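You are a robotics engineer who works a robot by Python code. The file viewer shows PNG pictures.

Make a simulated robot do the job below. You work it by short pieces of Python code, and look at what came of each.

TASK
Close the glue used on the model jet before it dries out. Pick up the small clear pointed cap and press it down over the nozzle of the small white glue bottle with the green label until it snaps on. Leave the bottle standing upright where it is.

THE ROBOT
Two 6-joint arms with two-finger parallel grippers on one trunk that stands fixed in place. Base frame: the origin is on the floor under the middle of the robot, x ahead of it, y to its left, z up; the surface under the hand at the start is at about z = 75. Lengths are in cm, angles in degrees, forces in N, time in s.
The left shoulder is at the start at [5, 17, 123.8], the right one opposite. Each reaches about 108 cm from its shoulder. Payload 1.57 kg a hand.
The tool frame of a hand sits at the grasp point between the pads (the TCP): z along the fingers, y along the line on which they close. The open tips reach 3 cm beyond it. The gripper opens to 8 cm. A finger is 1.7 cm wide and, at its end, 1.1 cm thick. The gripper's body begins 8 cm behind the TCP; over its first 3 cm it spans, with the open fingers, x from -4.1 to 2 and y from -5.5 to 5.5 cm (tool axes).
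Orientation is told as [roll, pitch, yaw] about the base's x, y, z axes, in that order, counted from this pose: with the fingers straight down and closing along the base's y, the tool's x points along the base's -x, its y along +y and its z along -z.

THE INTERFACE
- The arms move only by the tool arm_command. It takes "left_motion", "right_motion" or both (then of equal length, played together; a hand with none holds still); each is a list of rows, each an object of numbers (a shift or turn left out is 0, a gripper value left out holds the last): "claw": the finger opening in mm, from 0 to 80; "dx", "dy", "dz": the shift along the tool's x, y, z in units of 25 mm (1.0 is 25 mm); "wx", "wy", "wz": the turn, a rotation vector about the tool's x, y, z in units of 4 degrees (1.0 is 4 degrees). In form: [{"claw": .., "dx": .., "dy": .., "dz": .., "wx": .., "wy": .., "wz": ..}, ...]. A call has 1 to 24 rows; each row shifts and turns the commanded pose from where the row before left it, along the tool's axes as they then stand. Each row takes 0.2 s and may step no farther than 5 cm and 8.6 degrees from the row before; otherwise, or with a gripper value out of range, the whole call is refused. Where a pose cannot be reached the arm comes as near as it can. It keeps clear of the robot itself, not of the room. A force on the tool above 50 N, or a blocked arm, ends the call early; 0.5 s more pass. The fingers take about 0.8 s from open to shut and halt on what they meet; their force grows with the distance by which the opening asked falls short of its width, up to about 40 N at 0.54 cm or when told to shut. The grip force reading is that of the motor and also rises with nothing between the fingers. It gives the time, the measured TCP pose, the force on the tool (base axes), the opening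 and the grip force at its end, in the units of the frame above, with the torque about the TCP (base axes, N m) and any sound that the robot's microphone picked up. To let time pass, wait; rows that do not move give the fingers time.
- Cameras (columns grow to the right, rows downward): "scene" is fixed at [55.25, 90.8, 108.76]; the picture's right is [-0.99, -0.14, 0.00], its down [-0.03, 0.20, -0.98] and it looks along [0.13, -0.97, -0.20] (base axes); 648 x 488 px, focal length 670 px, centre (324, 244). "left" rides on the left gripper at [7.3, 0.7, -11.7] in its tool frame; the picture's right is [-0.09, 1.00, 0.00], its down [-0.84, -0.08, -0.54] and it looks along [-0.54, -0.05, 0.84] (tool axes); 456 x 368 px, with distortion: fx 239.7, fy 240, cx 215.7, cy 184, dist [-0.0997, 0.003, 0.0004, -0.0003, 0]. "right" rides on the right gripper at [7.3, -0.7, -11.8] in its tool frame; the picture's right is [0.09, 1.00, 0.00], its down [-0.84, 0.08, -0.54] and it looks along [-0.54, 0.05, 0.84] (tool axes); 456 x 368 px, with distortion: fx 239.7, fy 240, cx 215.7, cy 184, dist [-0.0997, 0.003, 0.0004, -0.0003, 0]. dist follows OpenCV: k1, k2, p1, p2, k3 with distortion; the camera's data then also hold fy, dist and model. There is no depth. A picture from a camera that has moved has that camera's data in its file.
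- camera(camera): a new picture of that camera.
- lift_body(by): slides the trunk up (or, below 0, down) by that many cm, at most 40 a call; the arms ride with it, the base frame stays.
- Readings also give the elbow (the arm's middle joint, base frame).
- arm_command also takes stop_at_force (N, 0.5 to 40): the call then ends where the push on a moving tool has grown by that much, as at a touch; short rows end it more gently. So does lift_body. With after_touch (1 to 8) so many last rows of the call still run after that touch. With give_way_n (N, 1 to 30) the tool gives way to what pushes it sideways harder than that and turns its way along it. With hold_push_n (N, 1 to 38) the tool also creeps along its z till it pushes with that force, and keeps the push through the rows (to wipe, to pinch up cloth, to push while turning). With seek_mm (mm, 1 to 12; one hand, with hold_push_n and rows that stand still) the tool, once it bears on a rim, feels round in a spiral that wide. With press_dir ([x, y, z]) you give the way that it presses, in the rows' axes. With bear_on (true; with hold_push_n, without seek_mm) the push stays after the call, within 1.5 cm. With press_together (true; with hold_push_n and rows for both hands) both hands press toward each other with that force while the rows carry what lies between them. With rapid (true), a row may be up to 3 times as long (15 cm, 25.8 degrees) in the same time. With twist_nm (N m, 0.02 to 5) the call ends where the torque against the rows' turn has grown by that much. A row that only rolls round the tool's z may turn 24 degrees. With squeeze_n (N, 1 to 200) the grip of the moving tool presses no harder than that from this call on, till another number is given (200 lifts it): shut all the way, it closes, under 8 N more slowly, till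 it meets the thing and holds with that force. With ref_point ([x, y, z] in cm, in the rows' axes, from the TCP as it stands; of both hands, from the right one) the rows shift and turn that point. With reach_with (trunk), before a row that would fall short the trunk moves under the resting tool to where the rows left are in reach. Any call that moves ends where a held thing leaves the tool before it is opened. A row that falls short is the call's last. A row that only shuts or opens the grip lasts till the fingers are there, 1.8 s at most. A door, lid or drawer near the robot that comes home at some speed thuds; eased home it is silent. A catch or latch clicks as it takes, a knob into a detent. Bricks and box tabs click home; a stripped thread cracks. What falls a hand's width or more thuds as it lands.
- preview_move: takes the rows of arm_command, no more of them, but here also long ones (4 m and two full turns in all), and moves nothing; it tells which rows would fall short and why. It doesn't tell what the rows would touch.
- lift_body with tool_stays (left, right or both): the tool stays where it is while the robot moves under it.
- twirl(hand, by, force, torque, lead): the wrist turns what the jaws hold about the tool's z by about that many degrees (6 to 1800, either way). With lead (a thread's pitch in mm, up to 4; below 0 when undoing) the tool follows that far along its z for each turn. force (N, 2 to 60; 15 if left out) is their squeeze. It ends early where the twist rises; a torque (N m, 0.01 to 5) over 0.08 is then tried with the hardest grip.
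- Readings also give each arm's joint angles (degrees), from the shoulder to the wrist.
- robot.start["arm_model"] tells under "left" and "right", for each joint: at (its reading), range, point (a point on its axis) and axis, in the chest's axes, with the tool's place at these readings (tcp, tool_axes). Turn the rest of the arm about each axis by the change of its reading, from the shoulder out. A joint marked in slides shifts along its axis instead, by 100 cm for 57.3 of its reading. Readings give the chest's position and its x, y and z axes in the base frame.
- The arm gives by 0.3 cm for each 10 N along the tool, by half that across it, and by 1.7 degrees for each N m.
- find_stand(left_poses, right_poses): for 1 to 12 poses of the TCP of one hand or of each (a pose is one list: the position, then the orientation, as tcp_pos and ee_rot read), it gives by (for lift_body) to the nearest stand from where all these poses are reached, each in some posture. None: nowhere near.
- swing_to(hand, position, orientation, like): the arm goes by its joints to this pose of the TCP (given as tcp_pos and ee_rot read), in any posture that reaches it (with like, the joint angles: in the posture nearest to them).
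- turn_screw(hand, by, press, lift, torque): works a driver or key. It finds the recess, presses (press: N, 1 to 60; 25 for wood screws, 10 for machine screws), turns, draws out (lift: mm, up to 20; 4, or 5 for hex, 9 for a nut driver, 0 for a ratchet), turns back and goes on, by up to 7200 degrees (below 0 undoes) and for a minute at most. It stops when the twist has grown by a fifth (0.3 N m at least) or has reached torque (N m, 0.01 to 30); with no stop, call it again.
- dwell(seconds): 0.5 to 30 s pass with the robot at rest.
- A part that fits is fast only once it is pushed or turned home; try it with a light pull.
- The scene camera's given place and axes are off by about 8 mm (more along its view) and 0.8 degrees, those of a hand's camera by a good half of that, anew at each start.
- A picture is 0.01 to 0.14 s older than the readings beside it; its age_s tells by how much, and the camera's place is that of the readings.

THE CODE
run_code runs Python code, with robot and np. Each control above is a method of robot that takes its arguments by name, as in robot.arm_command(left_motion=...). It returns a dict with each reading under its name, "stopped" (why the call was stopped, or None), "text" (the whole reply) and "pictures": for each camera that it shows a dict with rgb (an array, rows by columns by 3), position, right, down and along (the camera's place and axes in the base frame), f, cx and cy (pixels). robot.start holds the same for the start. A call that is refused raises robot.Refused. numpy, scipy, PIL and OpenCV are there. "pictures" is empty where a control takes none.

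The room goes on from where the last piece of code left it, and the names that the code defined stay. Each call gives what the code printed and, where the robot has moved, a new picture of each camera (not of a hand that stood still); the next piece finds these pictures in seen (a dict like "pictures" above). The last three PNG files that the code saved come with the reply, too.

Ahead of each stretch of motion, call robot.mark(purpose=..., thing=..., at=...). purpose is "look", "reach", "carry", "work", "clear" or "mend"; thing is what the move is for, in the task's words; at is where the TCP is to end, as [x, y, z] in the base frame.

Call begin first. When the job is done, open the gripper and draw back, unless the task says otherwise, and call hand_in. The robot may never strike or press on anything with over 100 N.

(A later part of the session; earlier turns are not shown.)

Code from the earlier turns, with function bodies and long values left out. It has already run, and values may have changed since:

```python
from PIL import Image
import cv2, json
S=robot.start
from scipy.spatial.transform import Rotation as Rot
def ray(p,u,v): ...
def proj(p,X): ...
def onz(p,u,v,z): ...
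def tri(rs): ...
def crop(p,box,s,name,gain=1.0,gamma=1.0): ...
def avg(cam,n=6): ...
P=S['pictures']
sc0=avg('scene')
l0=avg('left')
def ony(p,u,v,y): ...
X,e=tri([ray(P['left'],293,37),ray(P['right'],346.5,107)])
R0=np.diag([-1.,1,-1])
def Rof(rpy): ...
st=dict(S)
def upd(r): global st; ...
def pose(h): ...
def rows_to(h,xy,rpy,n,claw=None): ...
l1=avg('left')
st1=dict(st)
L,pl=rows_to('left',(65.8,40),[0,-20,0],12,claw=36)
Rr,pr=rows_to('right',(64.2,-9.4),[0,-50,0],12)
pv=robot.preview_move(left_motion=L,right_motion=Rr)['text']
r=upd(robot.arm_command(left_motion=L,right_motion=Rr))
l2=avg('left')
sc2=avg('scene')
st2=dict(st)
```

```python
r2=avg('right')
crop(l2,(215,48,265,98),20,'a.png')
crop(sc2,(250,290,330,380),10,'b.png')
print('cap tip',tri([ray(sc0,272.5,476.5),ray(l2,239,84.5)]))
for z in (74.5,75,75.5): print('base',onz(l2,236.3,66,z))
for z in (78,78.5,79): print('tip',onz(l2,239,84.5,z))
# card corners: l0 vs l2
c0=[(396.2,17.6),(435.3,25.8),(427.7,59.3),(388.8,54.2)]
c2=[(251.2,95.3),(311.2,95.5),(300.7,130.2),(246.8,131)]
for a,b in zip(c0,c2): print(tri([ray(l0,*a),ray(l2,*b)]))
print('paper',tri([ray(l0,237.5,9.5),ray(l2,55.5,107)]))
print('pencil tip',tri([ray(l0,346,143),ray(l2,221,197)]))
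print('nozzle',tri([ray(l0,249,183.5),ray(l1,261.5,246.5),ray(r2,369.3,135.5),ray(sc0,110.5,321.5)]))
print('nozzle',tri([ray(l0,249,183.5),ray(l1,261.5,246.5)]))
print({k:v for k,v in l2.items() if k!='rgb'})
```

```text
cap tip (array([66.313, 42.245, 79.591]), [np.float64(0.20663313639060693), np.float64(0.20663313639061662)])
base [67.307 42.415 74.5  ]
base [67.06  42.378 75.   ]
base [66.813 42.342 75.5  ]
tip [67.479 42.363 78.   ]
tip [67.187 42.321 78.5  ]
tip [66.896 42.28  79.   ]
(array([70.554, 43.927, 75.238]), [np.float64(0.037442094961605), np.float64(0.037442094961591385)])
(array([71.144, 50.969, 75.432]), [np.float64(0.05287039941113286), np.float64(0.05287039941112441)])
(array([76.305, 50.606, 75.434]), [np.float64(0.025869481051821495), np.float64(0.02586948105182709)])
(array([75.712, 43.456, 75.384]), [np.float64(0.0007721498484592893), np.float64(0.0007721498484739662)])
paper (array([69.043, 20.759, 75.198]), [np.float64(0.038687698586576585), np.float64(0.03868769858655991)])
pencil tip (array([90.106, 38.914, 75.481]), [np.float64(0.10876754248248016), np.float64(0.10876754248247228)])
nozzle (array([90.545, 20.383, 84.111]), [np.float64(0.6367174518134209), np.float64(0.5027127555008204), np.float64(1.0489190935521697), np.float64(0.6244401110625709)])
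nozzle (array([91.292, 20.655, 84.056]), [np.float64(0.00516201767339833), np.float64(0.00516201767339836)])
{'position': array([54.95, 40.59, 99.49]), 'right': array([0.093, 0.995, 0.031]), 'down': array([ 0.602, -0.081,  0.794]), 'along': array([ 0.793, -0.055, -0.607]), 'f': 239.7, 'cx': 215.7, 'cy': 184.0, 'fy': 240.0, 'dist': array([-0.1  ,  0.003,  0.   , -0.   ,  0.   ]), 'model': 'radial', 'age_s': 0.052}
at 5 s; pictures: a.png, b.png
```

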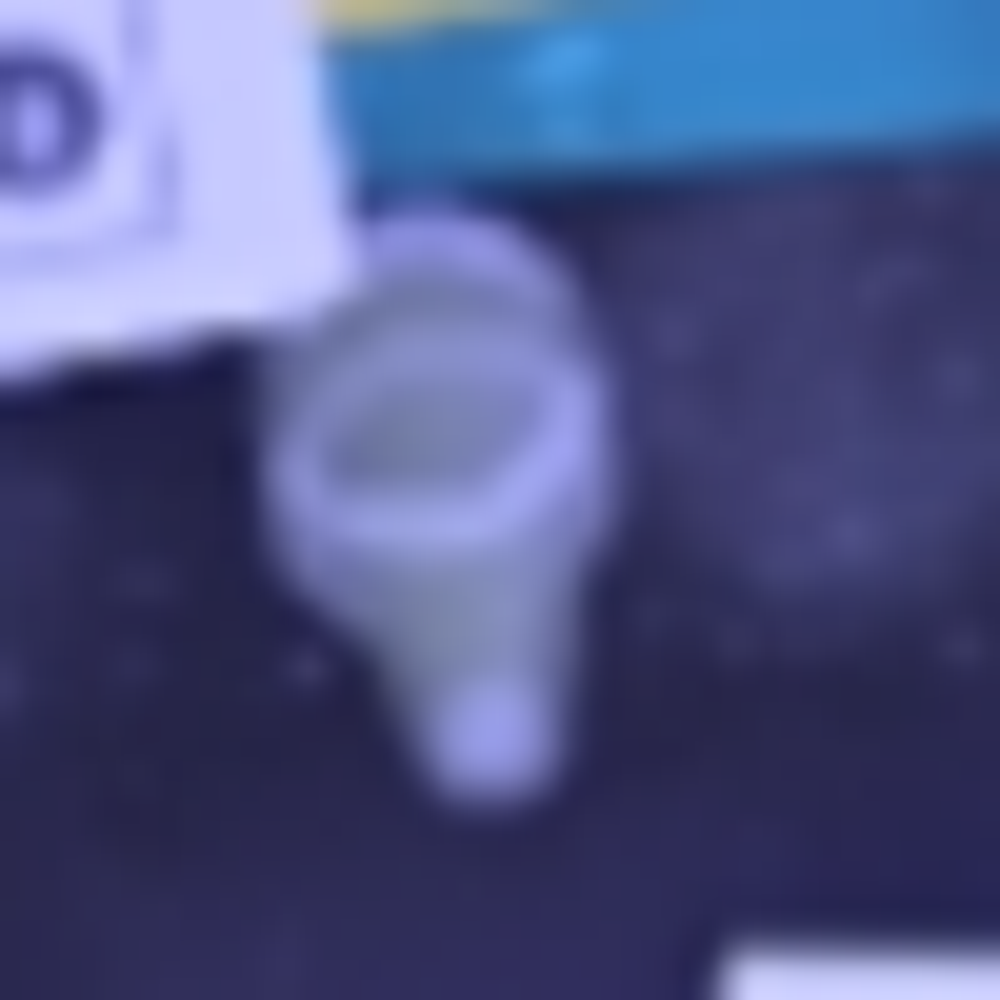

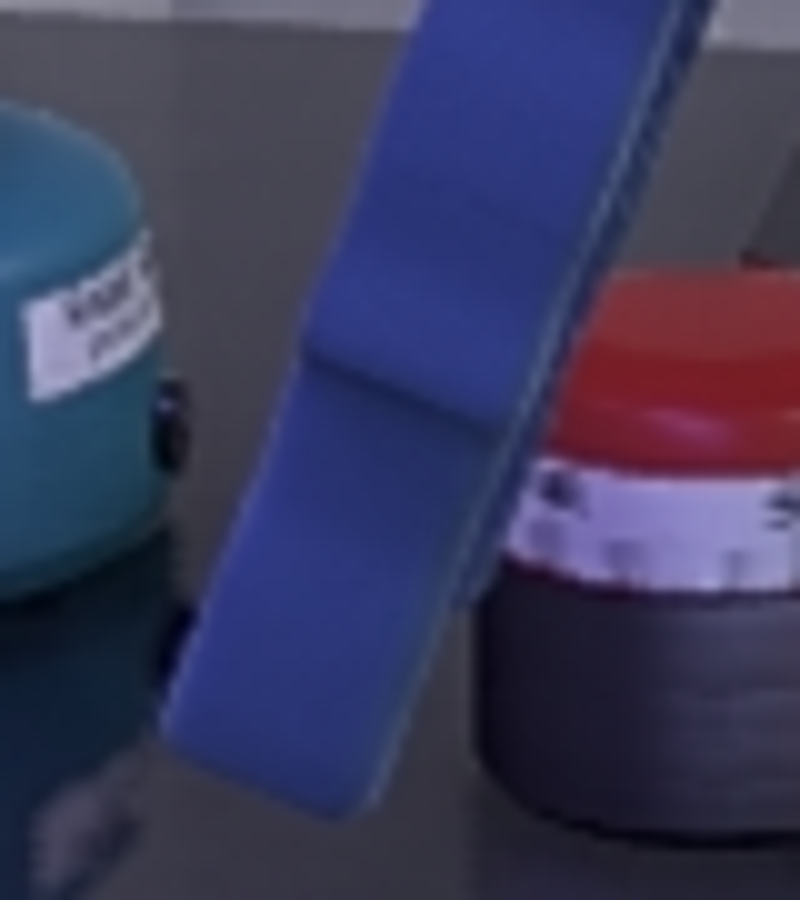

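```python
def overlay(p,box,s,polys,name,gamma=1.0):
    a=((np.clip(p['rgb']/255.,0,1)**gamma)*255).astype(np.uint8)
    im=np.array(Image.fromarray(a).crop(box).resize(((box[2]-box[0])*s,(box[3]-box[1])*s),Image.BICUBIC))
    for uv,col in polys:
        q=((np.array(uv).reshape(-1,2)+0.5-np.array(box[:2]))*s)
        cv2.polylines(im,[np.round(q*16).astype(np.int32)],False,col,1,cv2.LINE_AA,4)
    Image.fromarray(im).save(name)
for s_,p in ((S,l0),(st1,l1),(st2,l2)):
    R=Rof(s_['left_ee_rot']); print(R.T@(p['position']-s_['left_tcp_pos']),R.T@p['right'],R.T@p['down'],R.T@p['along'])
R=Rof(S['left_ee_rot'])
camT=dict(l0); camT.update(position=np.array([7.27,0.66,-11.73]),right=R.T@l0['right'],down=R.T@l0['down'],along=R.T@l0['along'])
def fing(w):
    out=[]
    for sg in (-1,1):
        y=sg*w/2
        out.append(np.array([[.85,y,-5],[.85,y,3],[-.85,y,3],[-.85,y,-5]]))
        out.append(np.array([[.85,y,3],[.85,y+sg*1.1,3],[.85,y+sg*1.1,0]]))
    return out
overlay(l2,(130,130,300,260),7,[(proj(camT,f),(255,255,0)) for f in fing(3.6)],'a.png',0.7)
overlay(l1,(100,125,340,275),5,[(proj(camT,f),(255,255,0)) for f in fing(8)],'b.png',0.7)
p,R=pose('left')
overlay(sc2,(250,290,330,380),10,[(proj(sc2,p+f@R.T),(255,255,0)) for f in fing(3.6)],'c.png',0.7)
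```

```text
[  7.23    0.583 -11.837] [-0.094  0.996 -0.   ] [-0.836 -0.079 -0.543] [-0.54  -0.051  0.84 ]
[  7.34    0.393 -11.807] [-0.094  0.996 -0.001] [-0.837 -0.08  -0.541] [-0.539 -0.05   0.841]
[  7.262   0.942 -11.592] [-0.095  0.996  0.002] [-0.839 -0.079 -0.539] [-0.536 -0.053  0.842]
at 5 s; pictures: a.png, b.png, c.png
```

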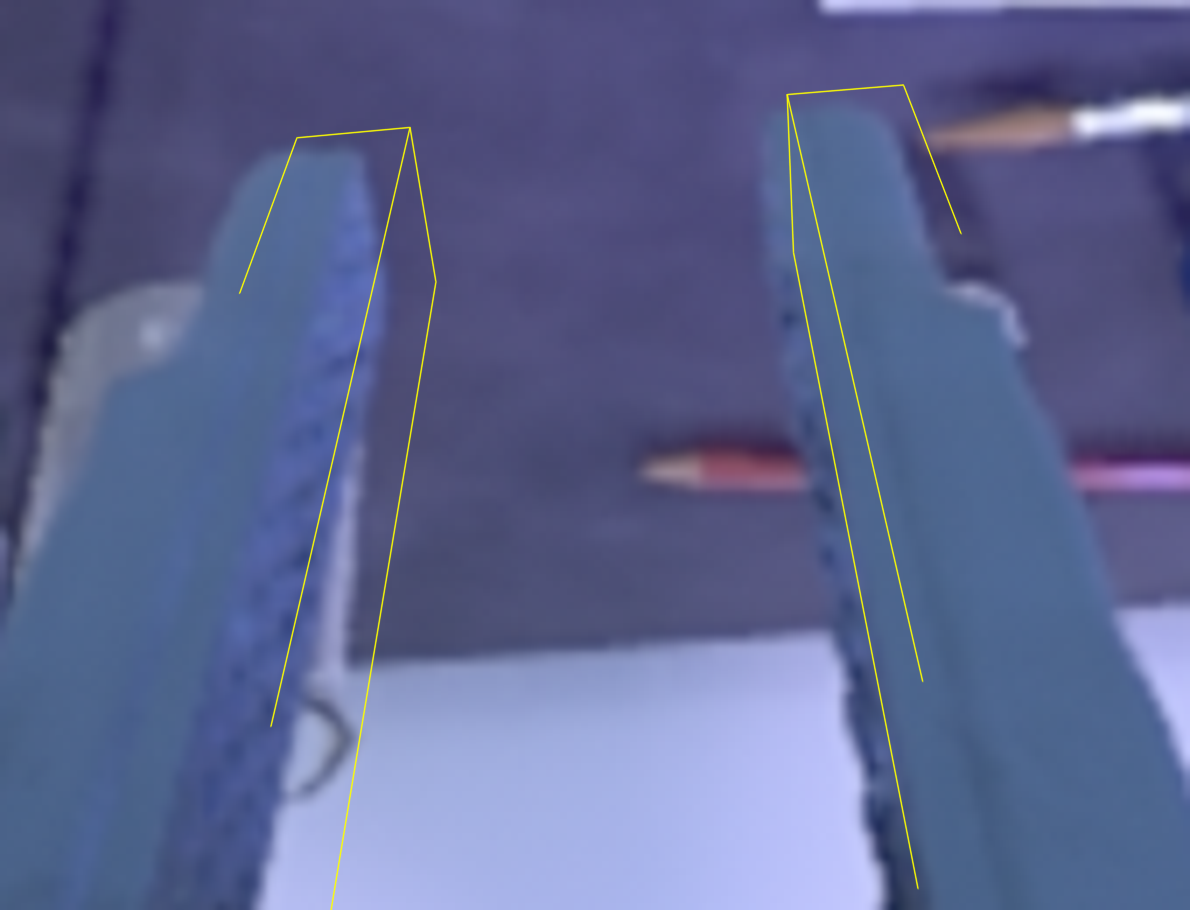

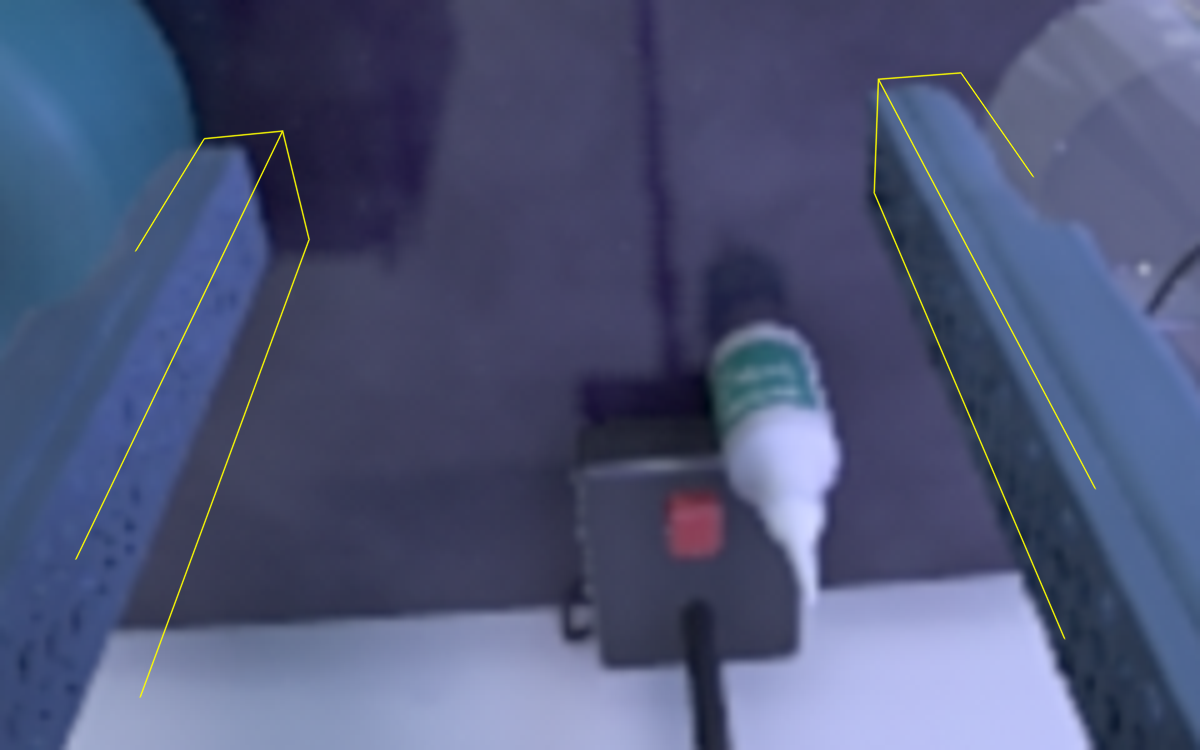

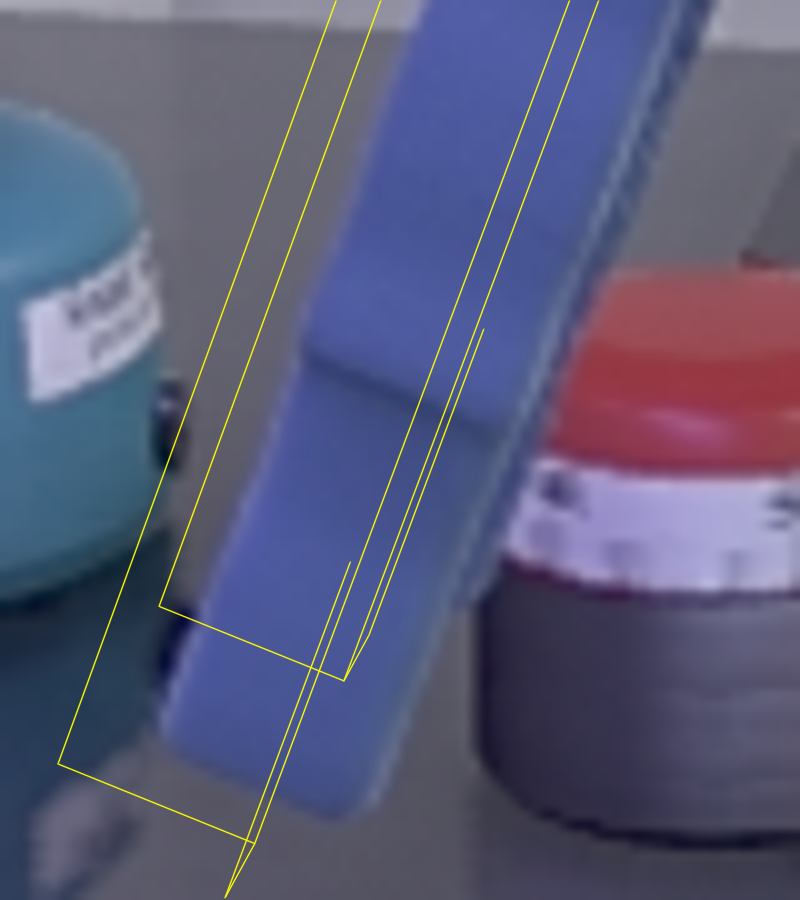

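```python
def tiles(items,name,h=10,s=12,cols=6,gamma=0.8):
    T=[]
    for lab,p,uv in items:
        u,v=int(round(uv[0])),int(round(uv[1]))
        a=((np.clip(p['rgb']/255.,0,1)**gamma)*255).astype(np.uint8)
        im=np.array(Image.fromarray(a).crop((u-h,v-h,u+h+1,v+h+1)).resize(((2*h+1)*s,)*2,Image.BICUBIC))
        c=(int((uv[0]-u+h+.5)*s),int((uv[1]-v+h+.5)*s))
        cv2.drawMarker(im,c,(255,255,0),cv2.MARKER_CROSS,14,1)
        cv2.putText(im,f'{lab} {uv[0]:.1f},{uv[1]:.1f}',(2,14),0,0.45,(0,255,0),1)
        T.append(im)
    while len(T)%cols: T.append(np.zeros_like(T[0]))
    Image.fromarray(np.vstack([np.hstack(T[i:i+cols]) for i in range(0,len(T),cols)])).save(name)
V=dict(l0=l0,l1=l1,l2=l2,sc=sc0)
obs={
'card1':dict(l0=(396.2,17.6),l2=(251.2,95.3)),
'card2':dict(l0=(435.3,25.8),l2=(311.2,95.5)),
'card3':dict(l0=(427.7,59.3),l2=(300.7,130.2)),
'card4':dict(l0=(388.8,54.2),l2=(246.8,131),l1=(449.5,67.5)),
'paper':dict(l0=(237.5,9.5),l2=(55.5,107),sc=(296.2,402.3)),
'cred':dict(l0=(395.3,46.3),l2=(253.5,123.5)),
'sw':dict(l0=(233,181.3),l1=(238.4,229.6)),
'noz':dict(l0=(248.7,183),l1=(261.3,245.5),sc=(110.5,321.5)),
'mix':dict(l0=(112.3,130.7),l1=(66.5,175),sc=(230.3,295)),
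'dot':dict(l0=(240.5,66.3),l1=(244.8,71.2)),
'bar1':dict(l0=(292.5,36.7),l1=(305,37.2)),
'bar2':dict(l0=(294.2,15.7),l1=(307,13.3)),
'bar3':dict(l0=(380.7,15.5),l1=(404.8,14.8)),
'bar4':dict(l0=(377,34.5),l1=(400,36.3)),
'blue':dict(l0=(448,113),l2=(316.3,187)),
'brush':dict(l0=(399,76),l2=(261,149.7)),
'eras':dict(l0=(431.5,150.7),l2=(316,198.2)),
'olive':dict(l0=(408,124),sc=(36.5,475)),
'stem':dict(l0=(234.4,198),l1=(239,248.5),sc=(68.3,361.5)),
}
tiles([(k+' '+c,V[c],uv) for k,o in obs.items() for c,uv in o.items()],'a.png',h=10,s=10,cols=8)
```

```text
at 5 s; pictures: a.png
```

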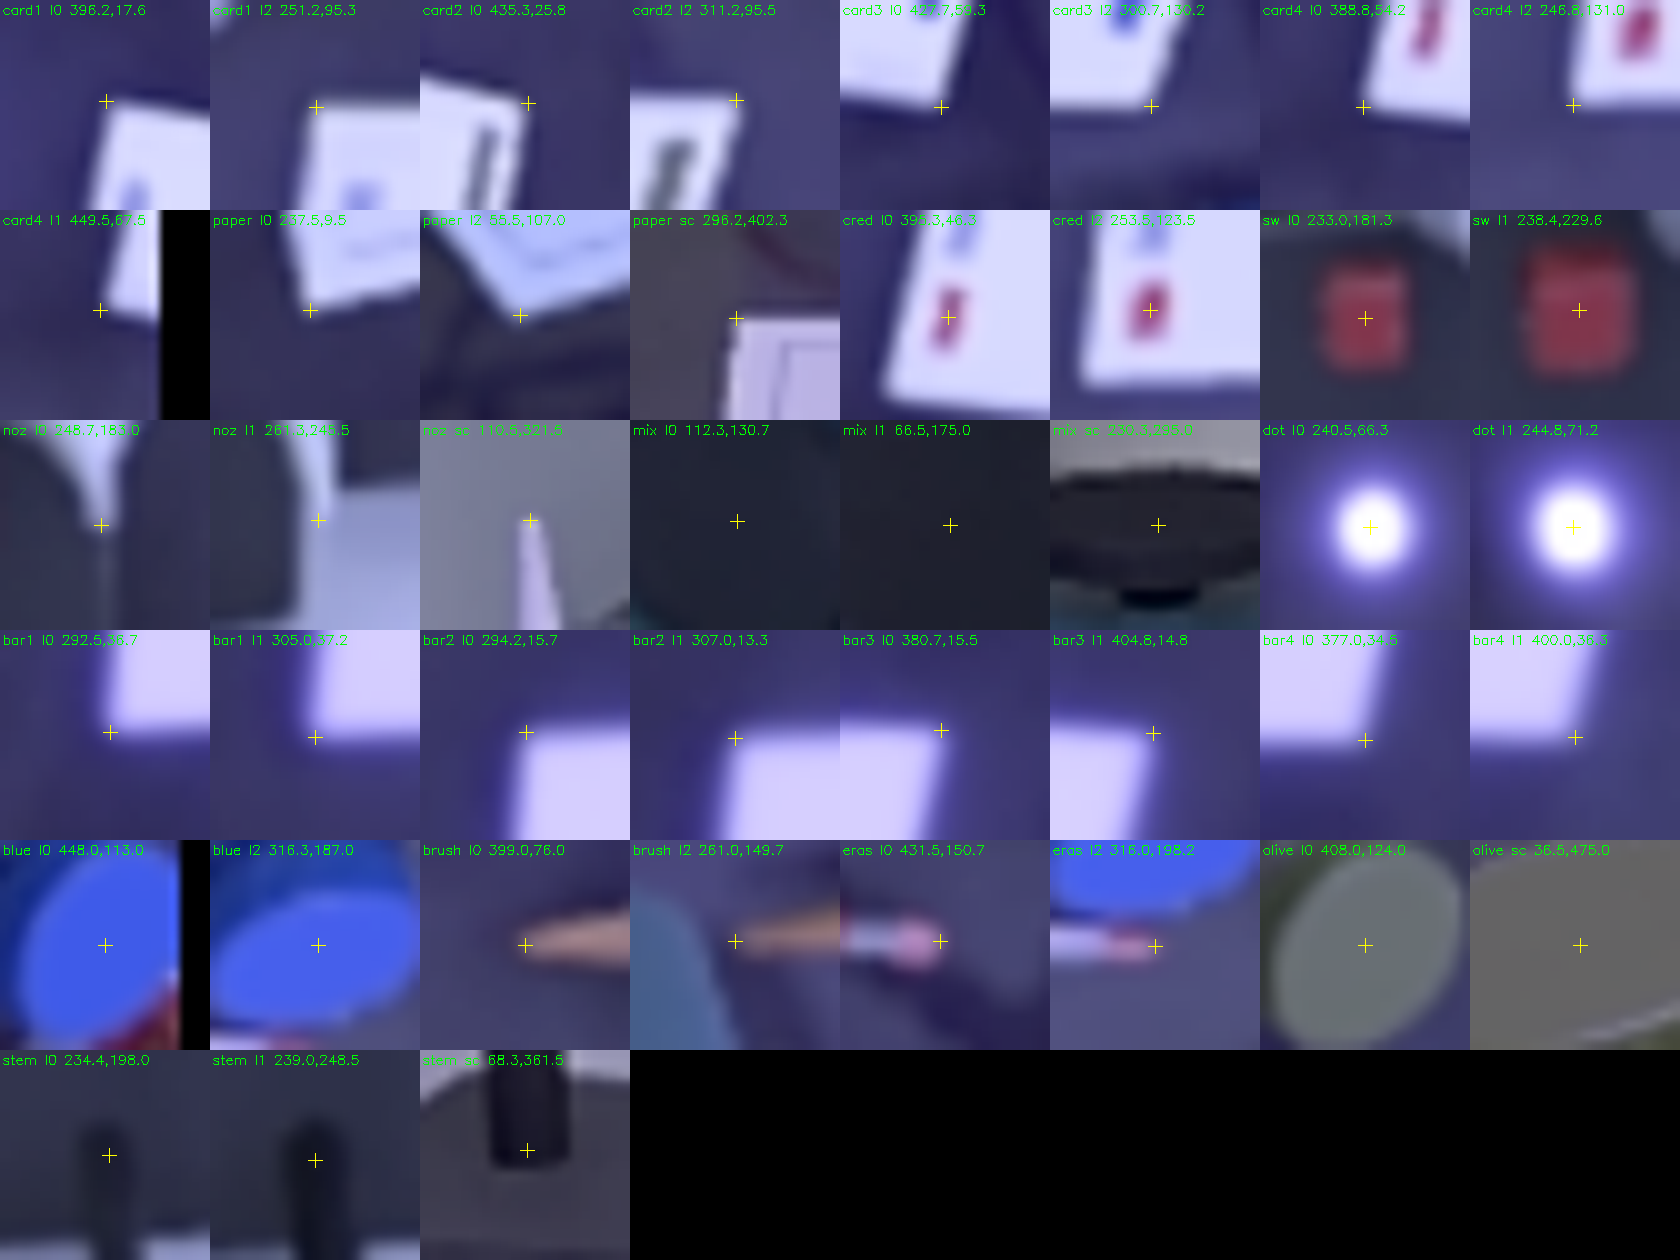

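```python
from scipy.optimize import least_squares
def orth(M):
    U,_,Vt=np.linalg.svd(M); return U@Vt
def Rc(p): return orth(np.c_[p['right'],p['down'],p['along']])
Mp=np.array([7.28,0.68,-11.75])
MR=orth(sum(Rof(s_['left_ee_rot']).T@Rc(p) for s_,p in ((S,l0),(st1,l1),(st2,l2))))
def toolpose(p):
    R=Rc(p)@MR.T; return p['position']-R@Mp,R
def adj(p,x):
    R=Rc(p); q=dict(p); q['position']=p['position']+R@x[:3]
    R=R@Rot.from_rotvec(np.radians(x[3:6])).as_matrix()
    q.update(right=R[:,0],down=R[:,1],along=R[:,2]); return q
camT=dict(l0); camT.update(position=Mp,right=MR[:,0],down=MR[:,1],along=MR[:,2])
fobs=[(1,-4,(148.1,154.1)),(-1,-4,(153.5,175.5)),(1,4,(274.1,142.9)),(-1,4,(273.5,164.5)),(1,-1.8,(180.9,150.9)),(-1,-1.8,(184.8,172.4)),(1,1.8,(238.8,145.5)),(-1,1.8,(239.2,167.4))]
sobs=[('l2',(-.85,2.9,0),(265.5,364)),('l2',(.85,2.9,0),(285,372)),('l0',(0,5.1,0),(201.7,196)),('l1',(0,5.1,0),(205.3,303.3))]
flat={'card1':0.03,'card2':0.03,'card3':0.03,'card4':0.03,'cred':0.03,'paper':0.02}
obs['captip']=dict(l2=(239,84.3),sc=(272.4,476.5))
def BA(verbose=True):
    names=list(obs)
    X0=[tri([ray(V[c],*uv) for c,uv in obs[k].items()])[0] for k in names]
    def res(x,det=False):
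        xl,xs,(zt,a,gap,tz)=x[:6],x[6:12],x[12:16]; Pn=x[16:].reshape(-1,3)
        C={c:adj(p,xs if c.startswith('sc') else xl) for c,p in V.items()}
        r=[];D={}
        for k,X in zip(names,Pn):
            for c,uv in obs[k].items():
                e=proj(C[c],X)-uv; r+=list(e/0.5); D[k+' '+c]=e
            if k in flat: r.append((X[2]-tz-flat[k])/0.04)
        ct=adj(camT,xl)
        for sx,y,uv in fobs:
            e=proj(ct,[sx*a,y+np.sign(y)*gap,zt])-uv; r+=list(e/0.6); D[f'f{sx},{y}']=e
        for c,q,uv in sobs:
            p,R=toolpose(V[c]); e=proj(C['sc'],p+R@(np.array(q)+[0,0,zt]))-uv; r+=list(e/1.0); D[f's{c}{q}']=e
        r+=list(xl[:3]/0.35)+list(xl[3:]/0.4)+list(xs[:3]/0.7)+list(xs[3:]/0.6)+[(zt-2.95)/0.15,(a-0.8)/0.05,gap/0.05,(tz-75)/0.4]
        return D if det else np.array(r)
    x0=np.r_[np.zeros(12),2.95,0.8,0,75,np.ravel(X0)]
    s=least_squares(res,x0,loss='soft_l1')
    x=s.x; print('left',x[:6],'scene',x[6:12],'zt,a,gap,table',x[12:16],'cost',s.cost)
    if verbose: print({k:np.round(e,1).tolist() for k,e in res(x,True).items() if np.abs(e).max()>0.7})
    return x[:6],x[6:12],x[12:16],dict(zip(names,x[16:].reshape(-1,3)))
xl,xs,ex,PT=BA()
for k in ('captip','noz','stem'): print(k,PT[k])
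for p in (l0,l1,l2):
    q,R=toolpose(p); print(q,Rot.from_matrix(R@R0).as_euler('xyz',degrees=True))
def circ(c,r,z): 
    t=np.linspace(0,2*np.pi,40); return np.c_[c[0]+r*np.cos(t),c[1]+r*np.sin(t),np.full(40,z)]
c=PT['captip']; q=adj(l2,xl)
overlay(l2,(215,48,265,98),20,[(proj(q,circ(c,r_,z)),(255,255,0)) for r_,z in ((.85,ex[3]),(.85,ex[3]+1.3),(.33,c[2]))],'a.png')
```

```text
left [ 0.37  -0.058  0.569  0.304 -0.231  0.214] scene [-0.808  0.016 -0.576 -0.597 -0.295 -0.242] zt,a,gap,table [ 2.875  0.794  0.066 74.977] cost 15.918648794138935
{'card1 l0': [0.9, 0.1], 'paper l2': [-0.4, 0.9], 'f-1,1.8': [0.9, 0.1], 'sl0(0, 5.1, 0)': [-1.0, -0.4], 'sl1(0, 5.1, 0)': [-0.3, -0.8]}
captip [67.185 42.577 78.615]
noz [91.29  20.84  83.512]
stem [98.257 18.729 77.304]
[ 79.405  16.881 101.672] [ 0.024 -0.016  0.129]
[79.326 16.972 89.64 ] [0.052 0.075 0.094]
[65.801 39.854 90.932] [ -0.067 -19.96   -0.224]
at 5 s; pictures: a.png
```

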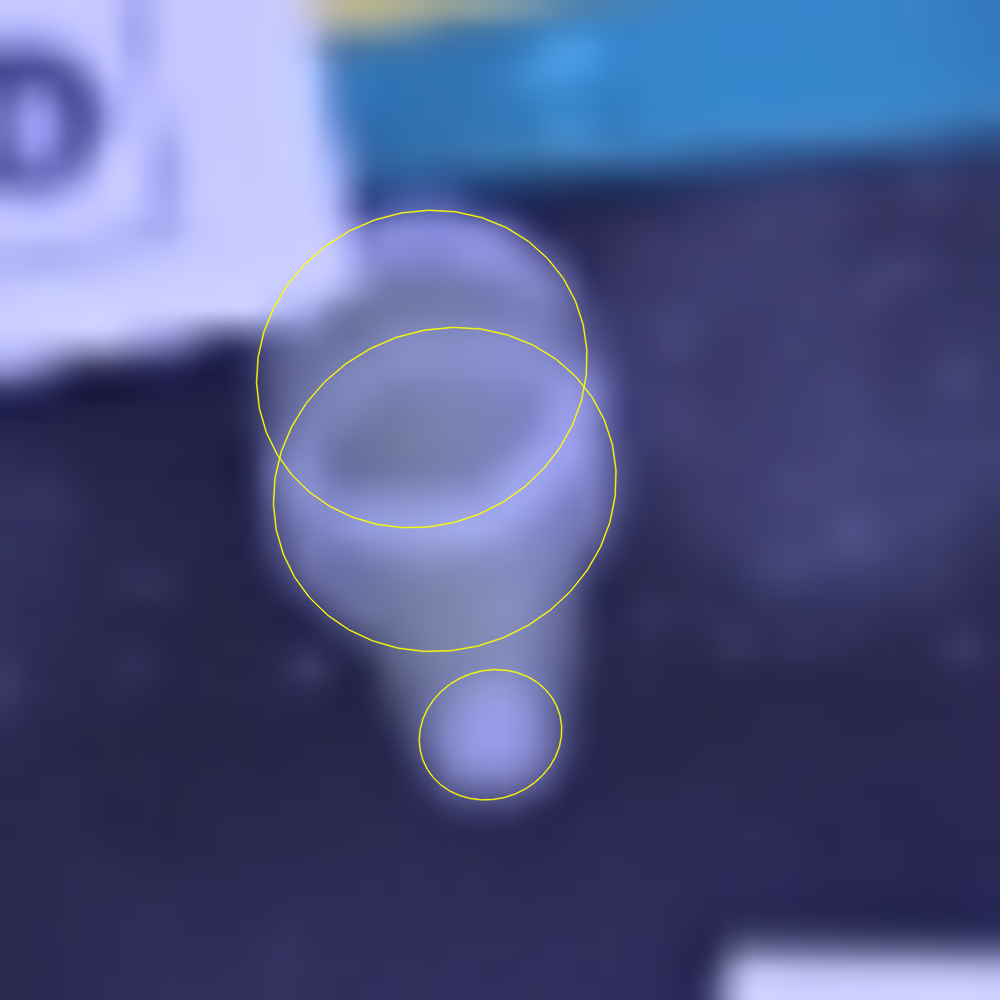

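```python
def shift_rows(p_img,dxy,n,claw=None):
    _,R=toolpose(p_img); out=[]
    s=0.5-0.5*np.cos(np.pi*np.arange(n+1)/n)
    for ds in np.diff(s):
        d=R.T@np.array([dxy[0],dxy[1],0.])*ds/2.5
        row=dict(dx=float(d[0]),dy=float(d[1]),dz=float(d[2]))
        if claw is not None: row['claw']=claw
        out.append(row)
    return out
robot.mark(purpose='reach',thing='small clear pointed cap',at=[66.35,42.58,78.3])
q,_=toolpose(l2)
r=upd(robot.arm_command(left_motion=shift_rows(l2,np.array([66.35,42.58])-q[:2],3))); print(r['stopped'],r['left_tcp_pos'])
r=upd(robot.lift_body(by=-8.7)); print(r['text'])
l3=avg('left'); sc3=avg('scene'); print(toolpose(l3)[0])
q=adj(l3,xl); u,v=proj(q,[c[0],c[1],76.5]).astype(int)
overlay(l3,(u-45,v-35,u+45,v+45),12,[(proj(q,circ(c,r_,z)),(255,255,0)) for r_,z in ((.87,ex[3]),(.87,ex[3]+1.2),(.33,c[2]))],'a.png')
```

```text
None [66.29, 42.52, 90.95]
time: 7.9
left_tcp_pos: [66.38, 42.52, 82.28]
left_ee_rot: [0.0, -20.1, -0.2]
left_ft_force: [0.1, 0.0, 0.2]
left_torque: [-0.02, -0.02, 0.0]
left_grip_width: 3.58
left_grip_force: 0.1
left_joint angles: [25.5, 0.0, 5.1, 6.0, 9.0, -72.1, -27.2]
left_elbow: [49.6, 38.36, 102.84]
right_tcp_pos: [64.18, -9.37, 88.94]
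right_ee_rot: [0.3, -50.1, -0.2]
right_ft_force: [-0.2, -1.0, -0.3]
right_torque: [0.01, 0.0, -0.01]
right_grip_width: 8.01
right_grip_force: 0.1
right_joint angles: [-10.2, 0.0, 0.8, 0.8, -11.8, -40.8, 15.7]
right_elbow: [37.37, -11.0, 102.99]
trunk travel left (down, up): [-53.6, 43.4]
chest position: [0.1, 0.01, 103.12]
chest axes: [[1.0, 0.0, -0.001], [0.0, 1.0, -0.0005], [0.001, 0.0005, 1.0]]
[66.333 42.455 82.277]
at 8 s; pictures: scene, right, left, a.png
```

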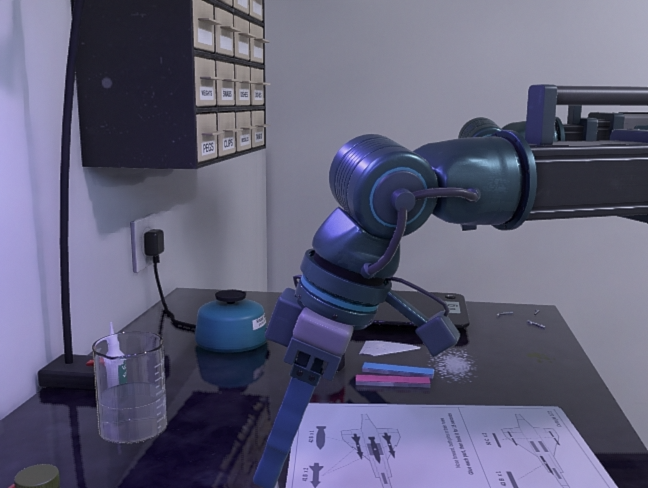

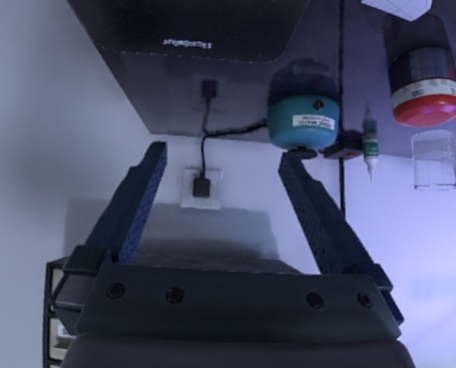

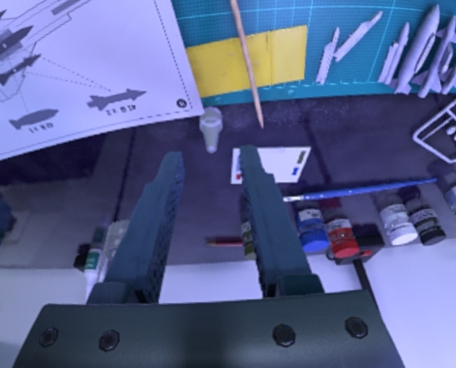

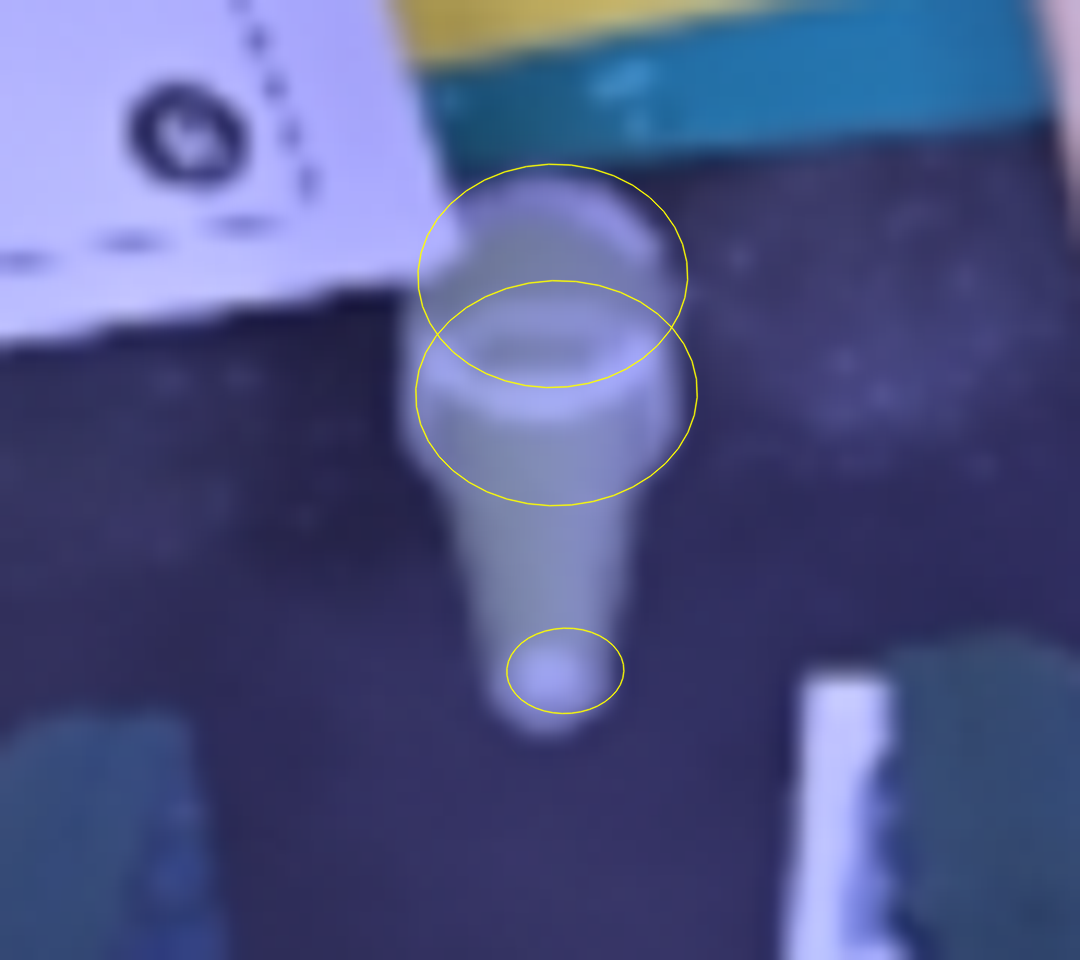

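```python
r3=avg('right')
r=upd(robot.lift_body(by=-3.97,stop_at_force=5)); print(r['stopped'],r['left_tcp_pos'],r['left_ft_force'])
l4=avg('left'); print(toolpose(l4)[0])
q=adj(l4,xl); u,v=proj(q,[c[0],c[1],76.5]).astype(int)
overlay(l4,(u-50,v-40,u+50,v+50),11,[(proj(q,circ(c,r_,z)),(255,255,0)) for r_,z in ((.87,ex[3]),(.87,ex[3]+1.2),(.33,c[2]))],'a.png')
```

```text
None [66.26, 42.53, 78.24] [-0.4, 0.0, 0.2]
[66.262 42.413 78.378]
at 11 s; pictures: scene, right, left, a.png
```

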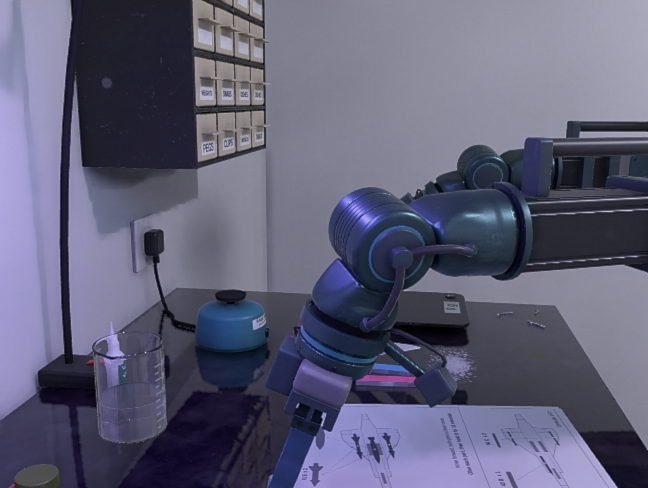

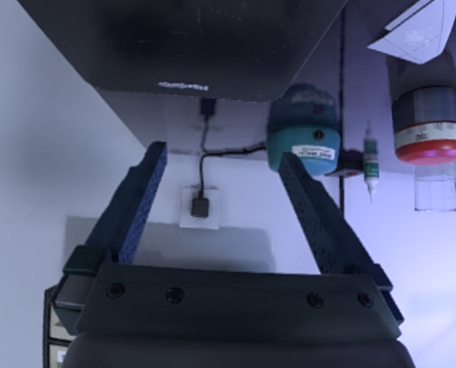

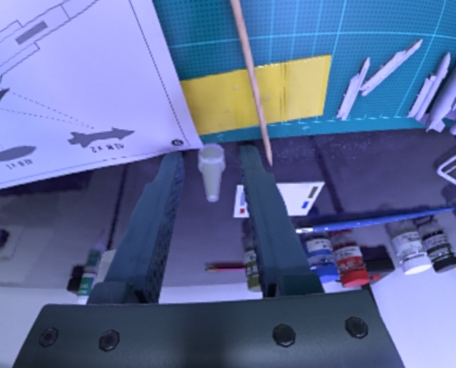

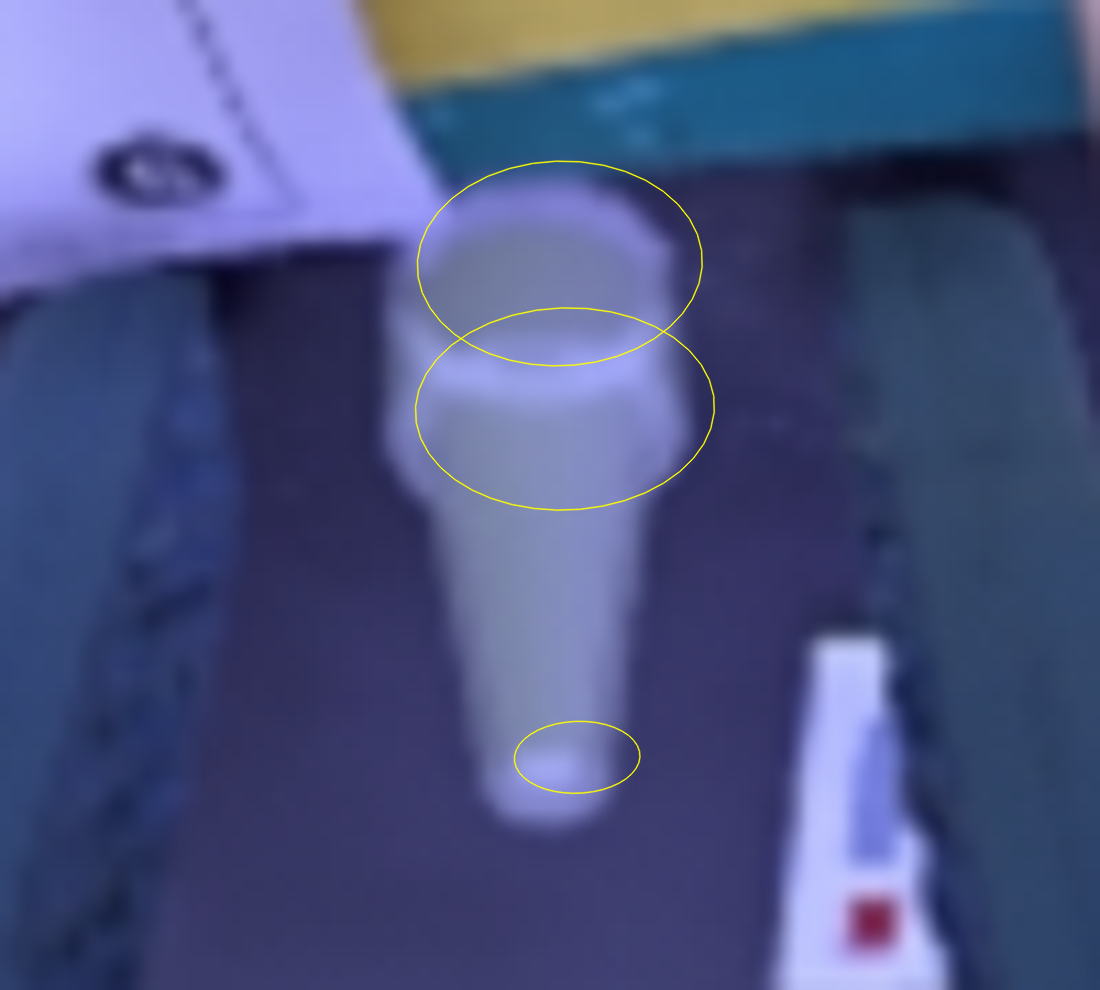

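```python
r4=avg('right')
r=upd(robot.arm_command(left_motion=[dict(claw=0)],squeeze_n=25)); print(r['text'])
l5=avg('left'); print(toolpose(l5)[0])
overlay(l5,(u-50,v-40,u+50,v+50),11,[(proj(q,circ(c,r_,z)),(255,255,0)) for r_,z in ((.87,ex[3]),(.87,ex[3]+1.2),(.33,c[2]))],'a.png')
```

```text
time: 12.4
left_tcp_pos: [66.29, 42.54, 78.27]
left_ee_rot: [-0.2, -20.1, -0.1]
left_ft_force: [-0.3, 0.6, 0.7]
left_mean force: [-0.09, -0.11, 0.27]
left_torque: [0.02, 0.02, -0.01]
left_grip_width: 1.66
left_grip_force: 22.9
left_joint angles: [25.5, 0.0, 5.1, 6.0, 9.2, -72.1, -27.3]
left_elbow: [49.68, 38.38, 99.15]
right_tcp_pos: [64.04, -9.35, 84.85]
right_ee_rot: [0.3, -50.1, -0.2]
right_ft_force: [-0.4, -0.3, 0.0]
right_mean force: [-0.1, -0.11, 0.05]
right_torque: [0.02, -0.01, -0.01]
right_grip_width: 8.01
right_grip_force: 0.1
right_joint angles: [-10.2, 0.0, 0.8, 0.8, -11.7, -40.9, 15.6]
right_elbow: [37.01, -11.41, 99.16]
left joints allow a turn about the tool's z of: [140.0, -200.0]
trunk travel left (down, up): [-49.6, 47.4]
chest position: [0.15, 0.09, 99.14]
chest axes: [[1.0, 0.0, -0.0011], [0.0, 1.0, -0.0005], [0.0011, 0.0005, 1.0]]
[66.299 42.427 78.39 ]
at 12 s; pictures: scene, left, a.png
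```

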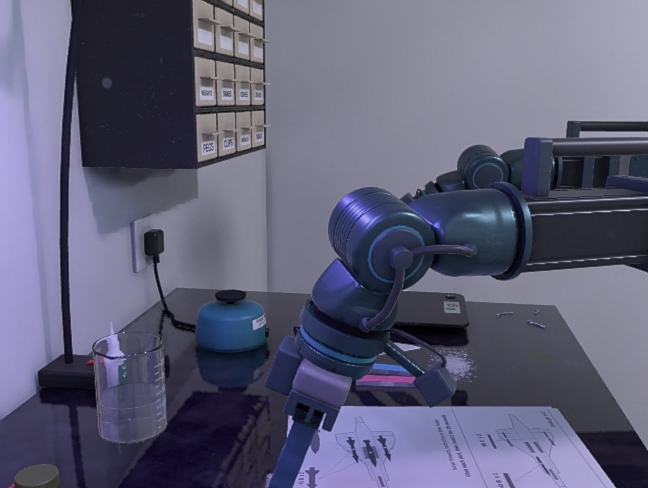

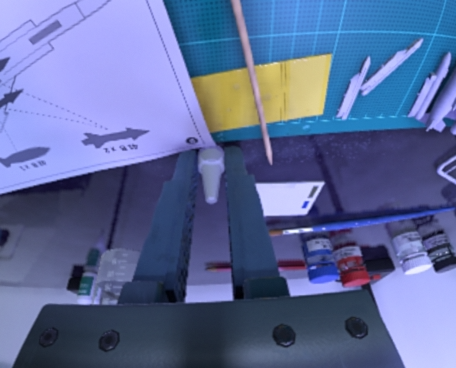

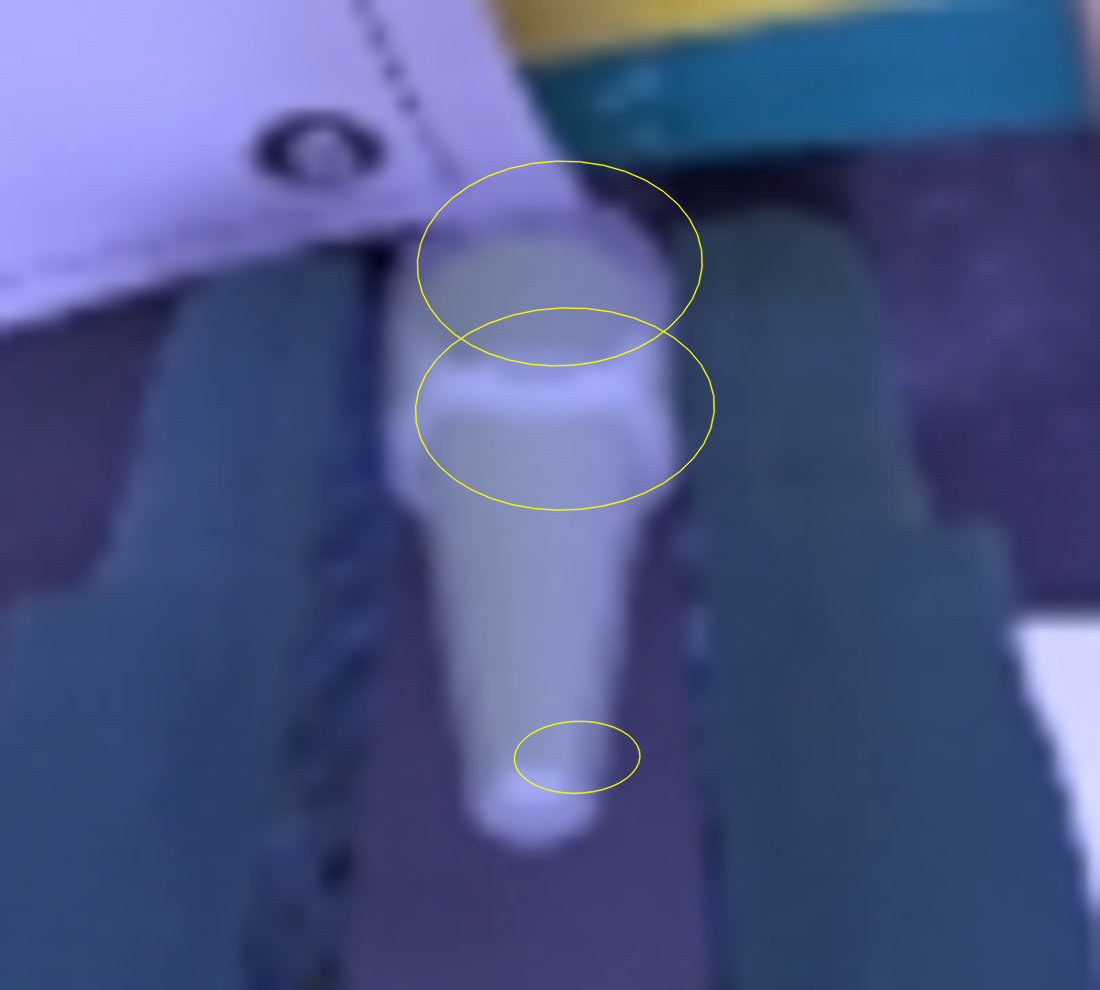

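```python
robot.mark(purpose='carry',thing='small clear pointed cap',at=[90.2,20.8,90.0])
r=upd(robot.lift_body(by=4)); print(r['stopped'],r['left_tcp_pos'],r['left_ft_force'],r['left_grip_width'],r['left_grip_force'])
l6=avg('left'); sc6=avg('scene'); print(toolpose(l6)[0])
overlay(l6,(u-50,v-40,u+50,v+50),11,[],'a.png')
```

```text
None [66.2, 42.48, 82.37] [0.8, 0.2, 0.6] 1.63 23.4
[66.274 42.444 82.412]
at 13 s; pictures: scene, right, left, a.png
```

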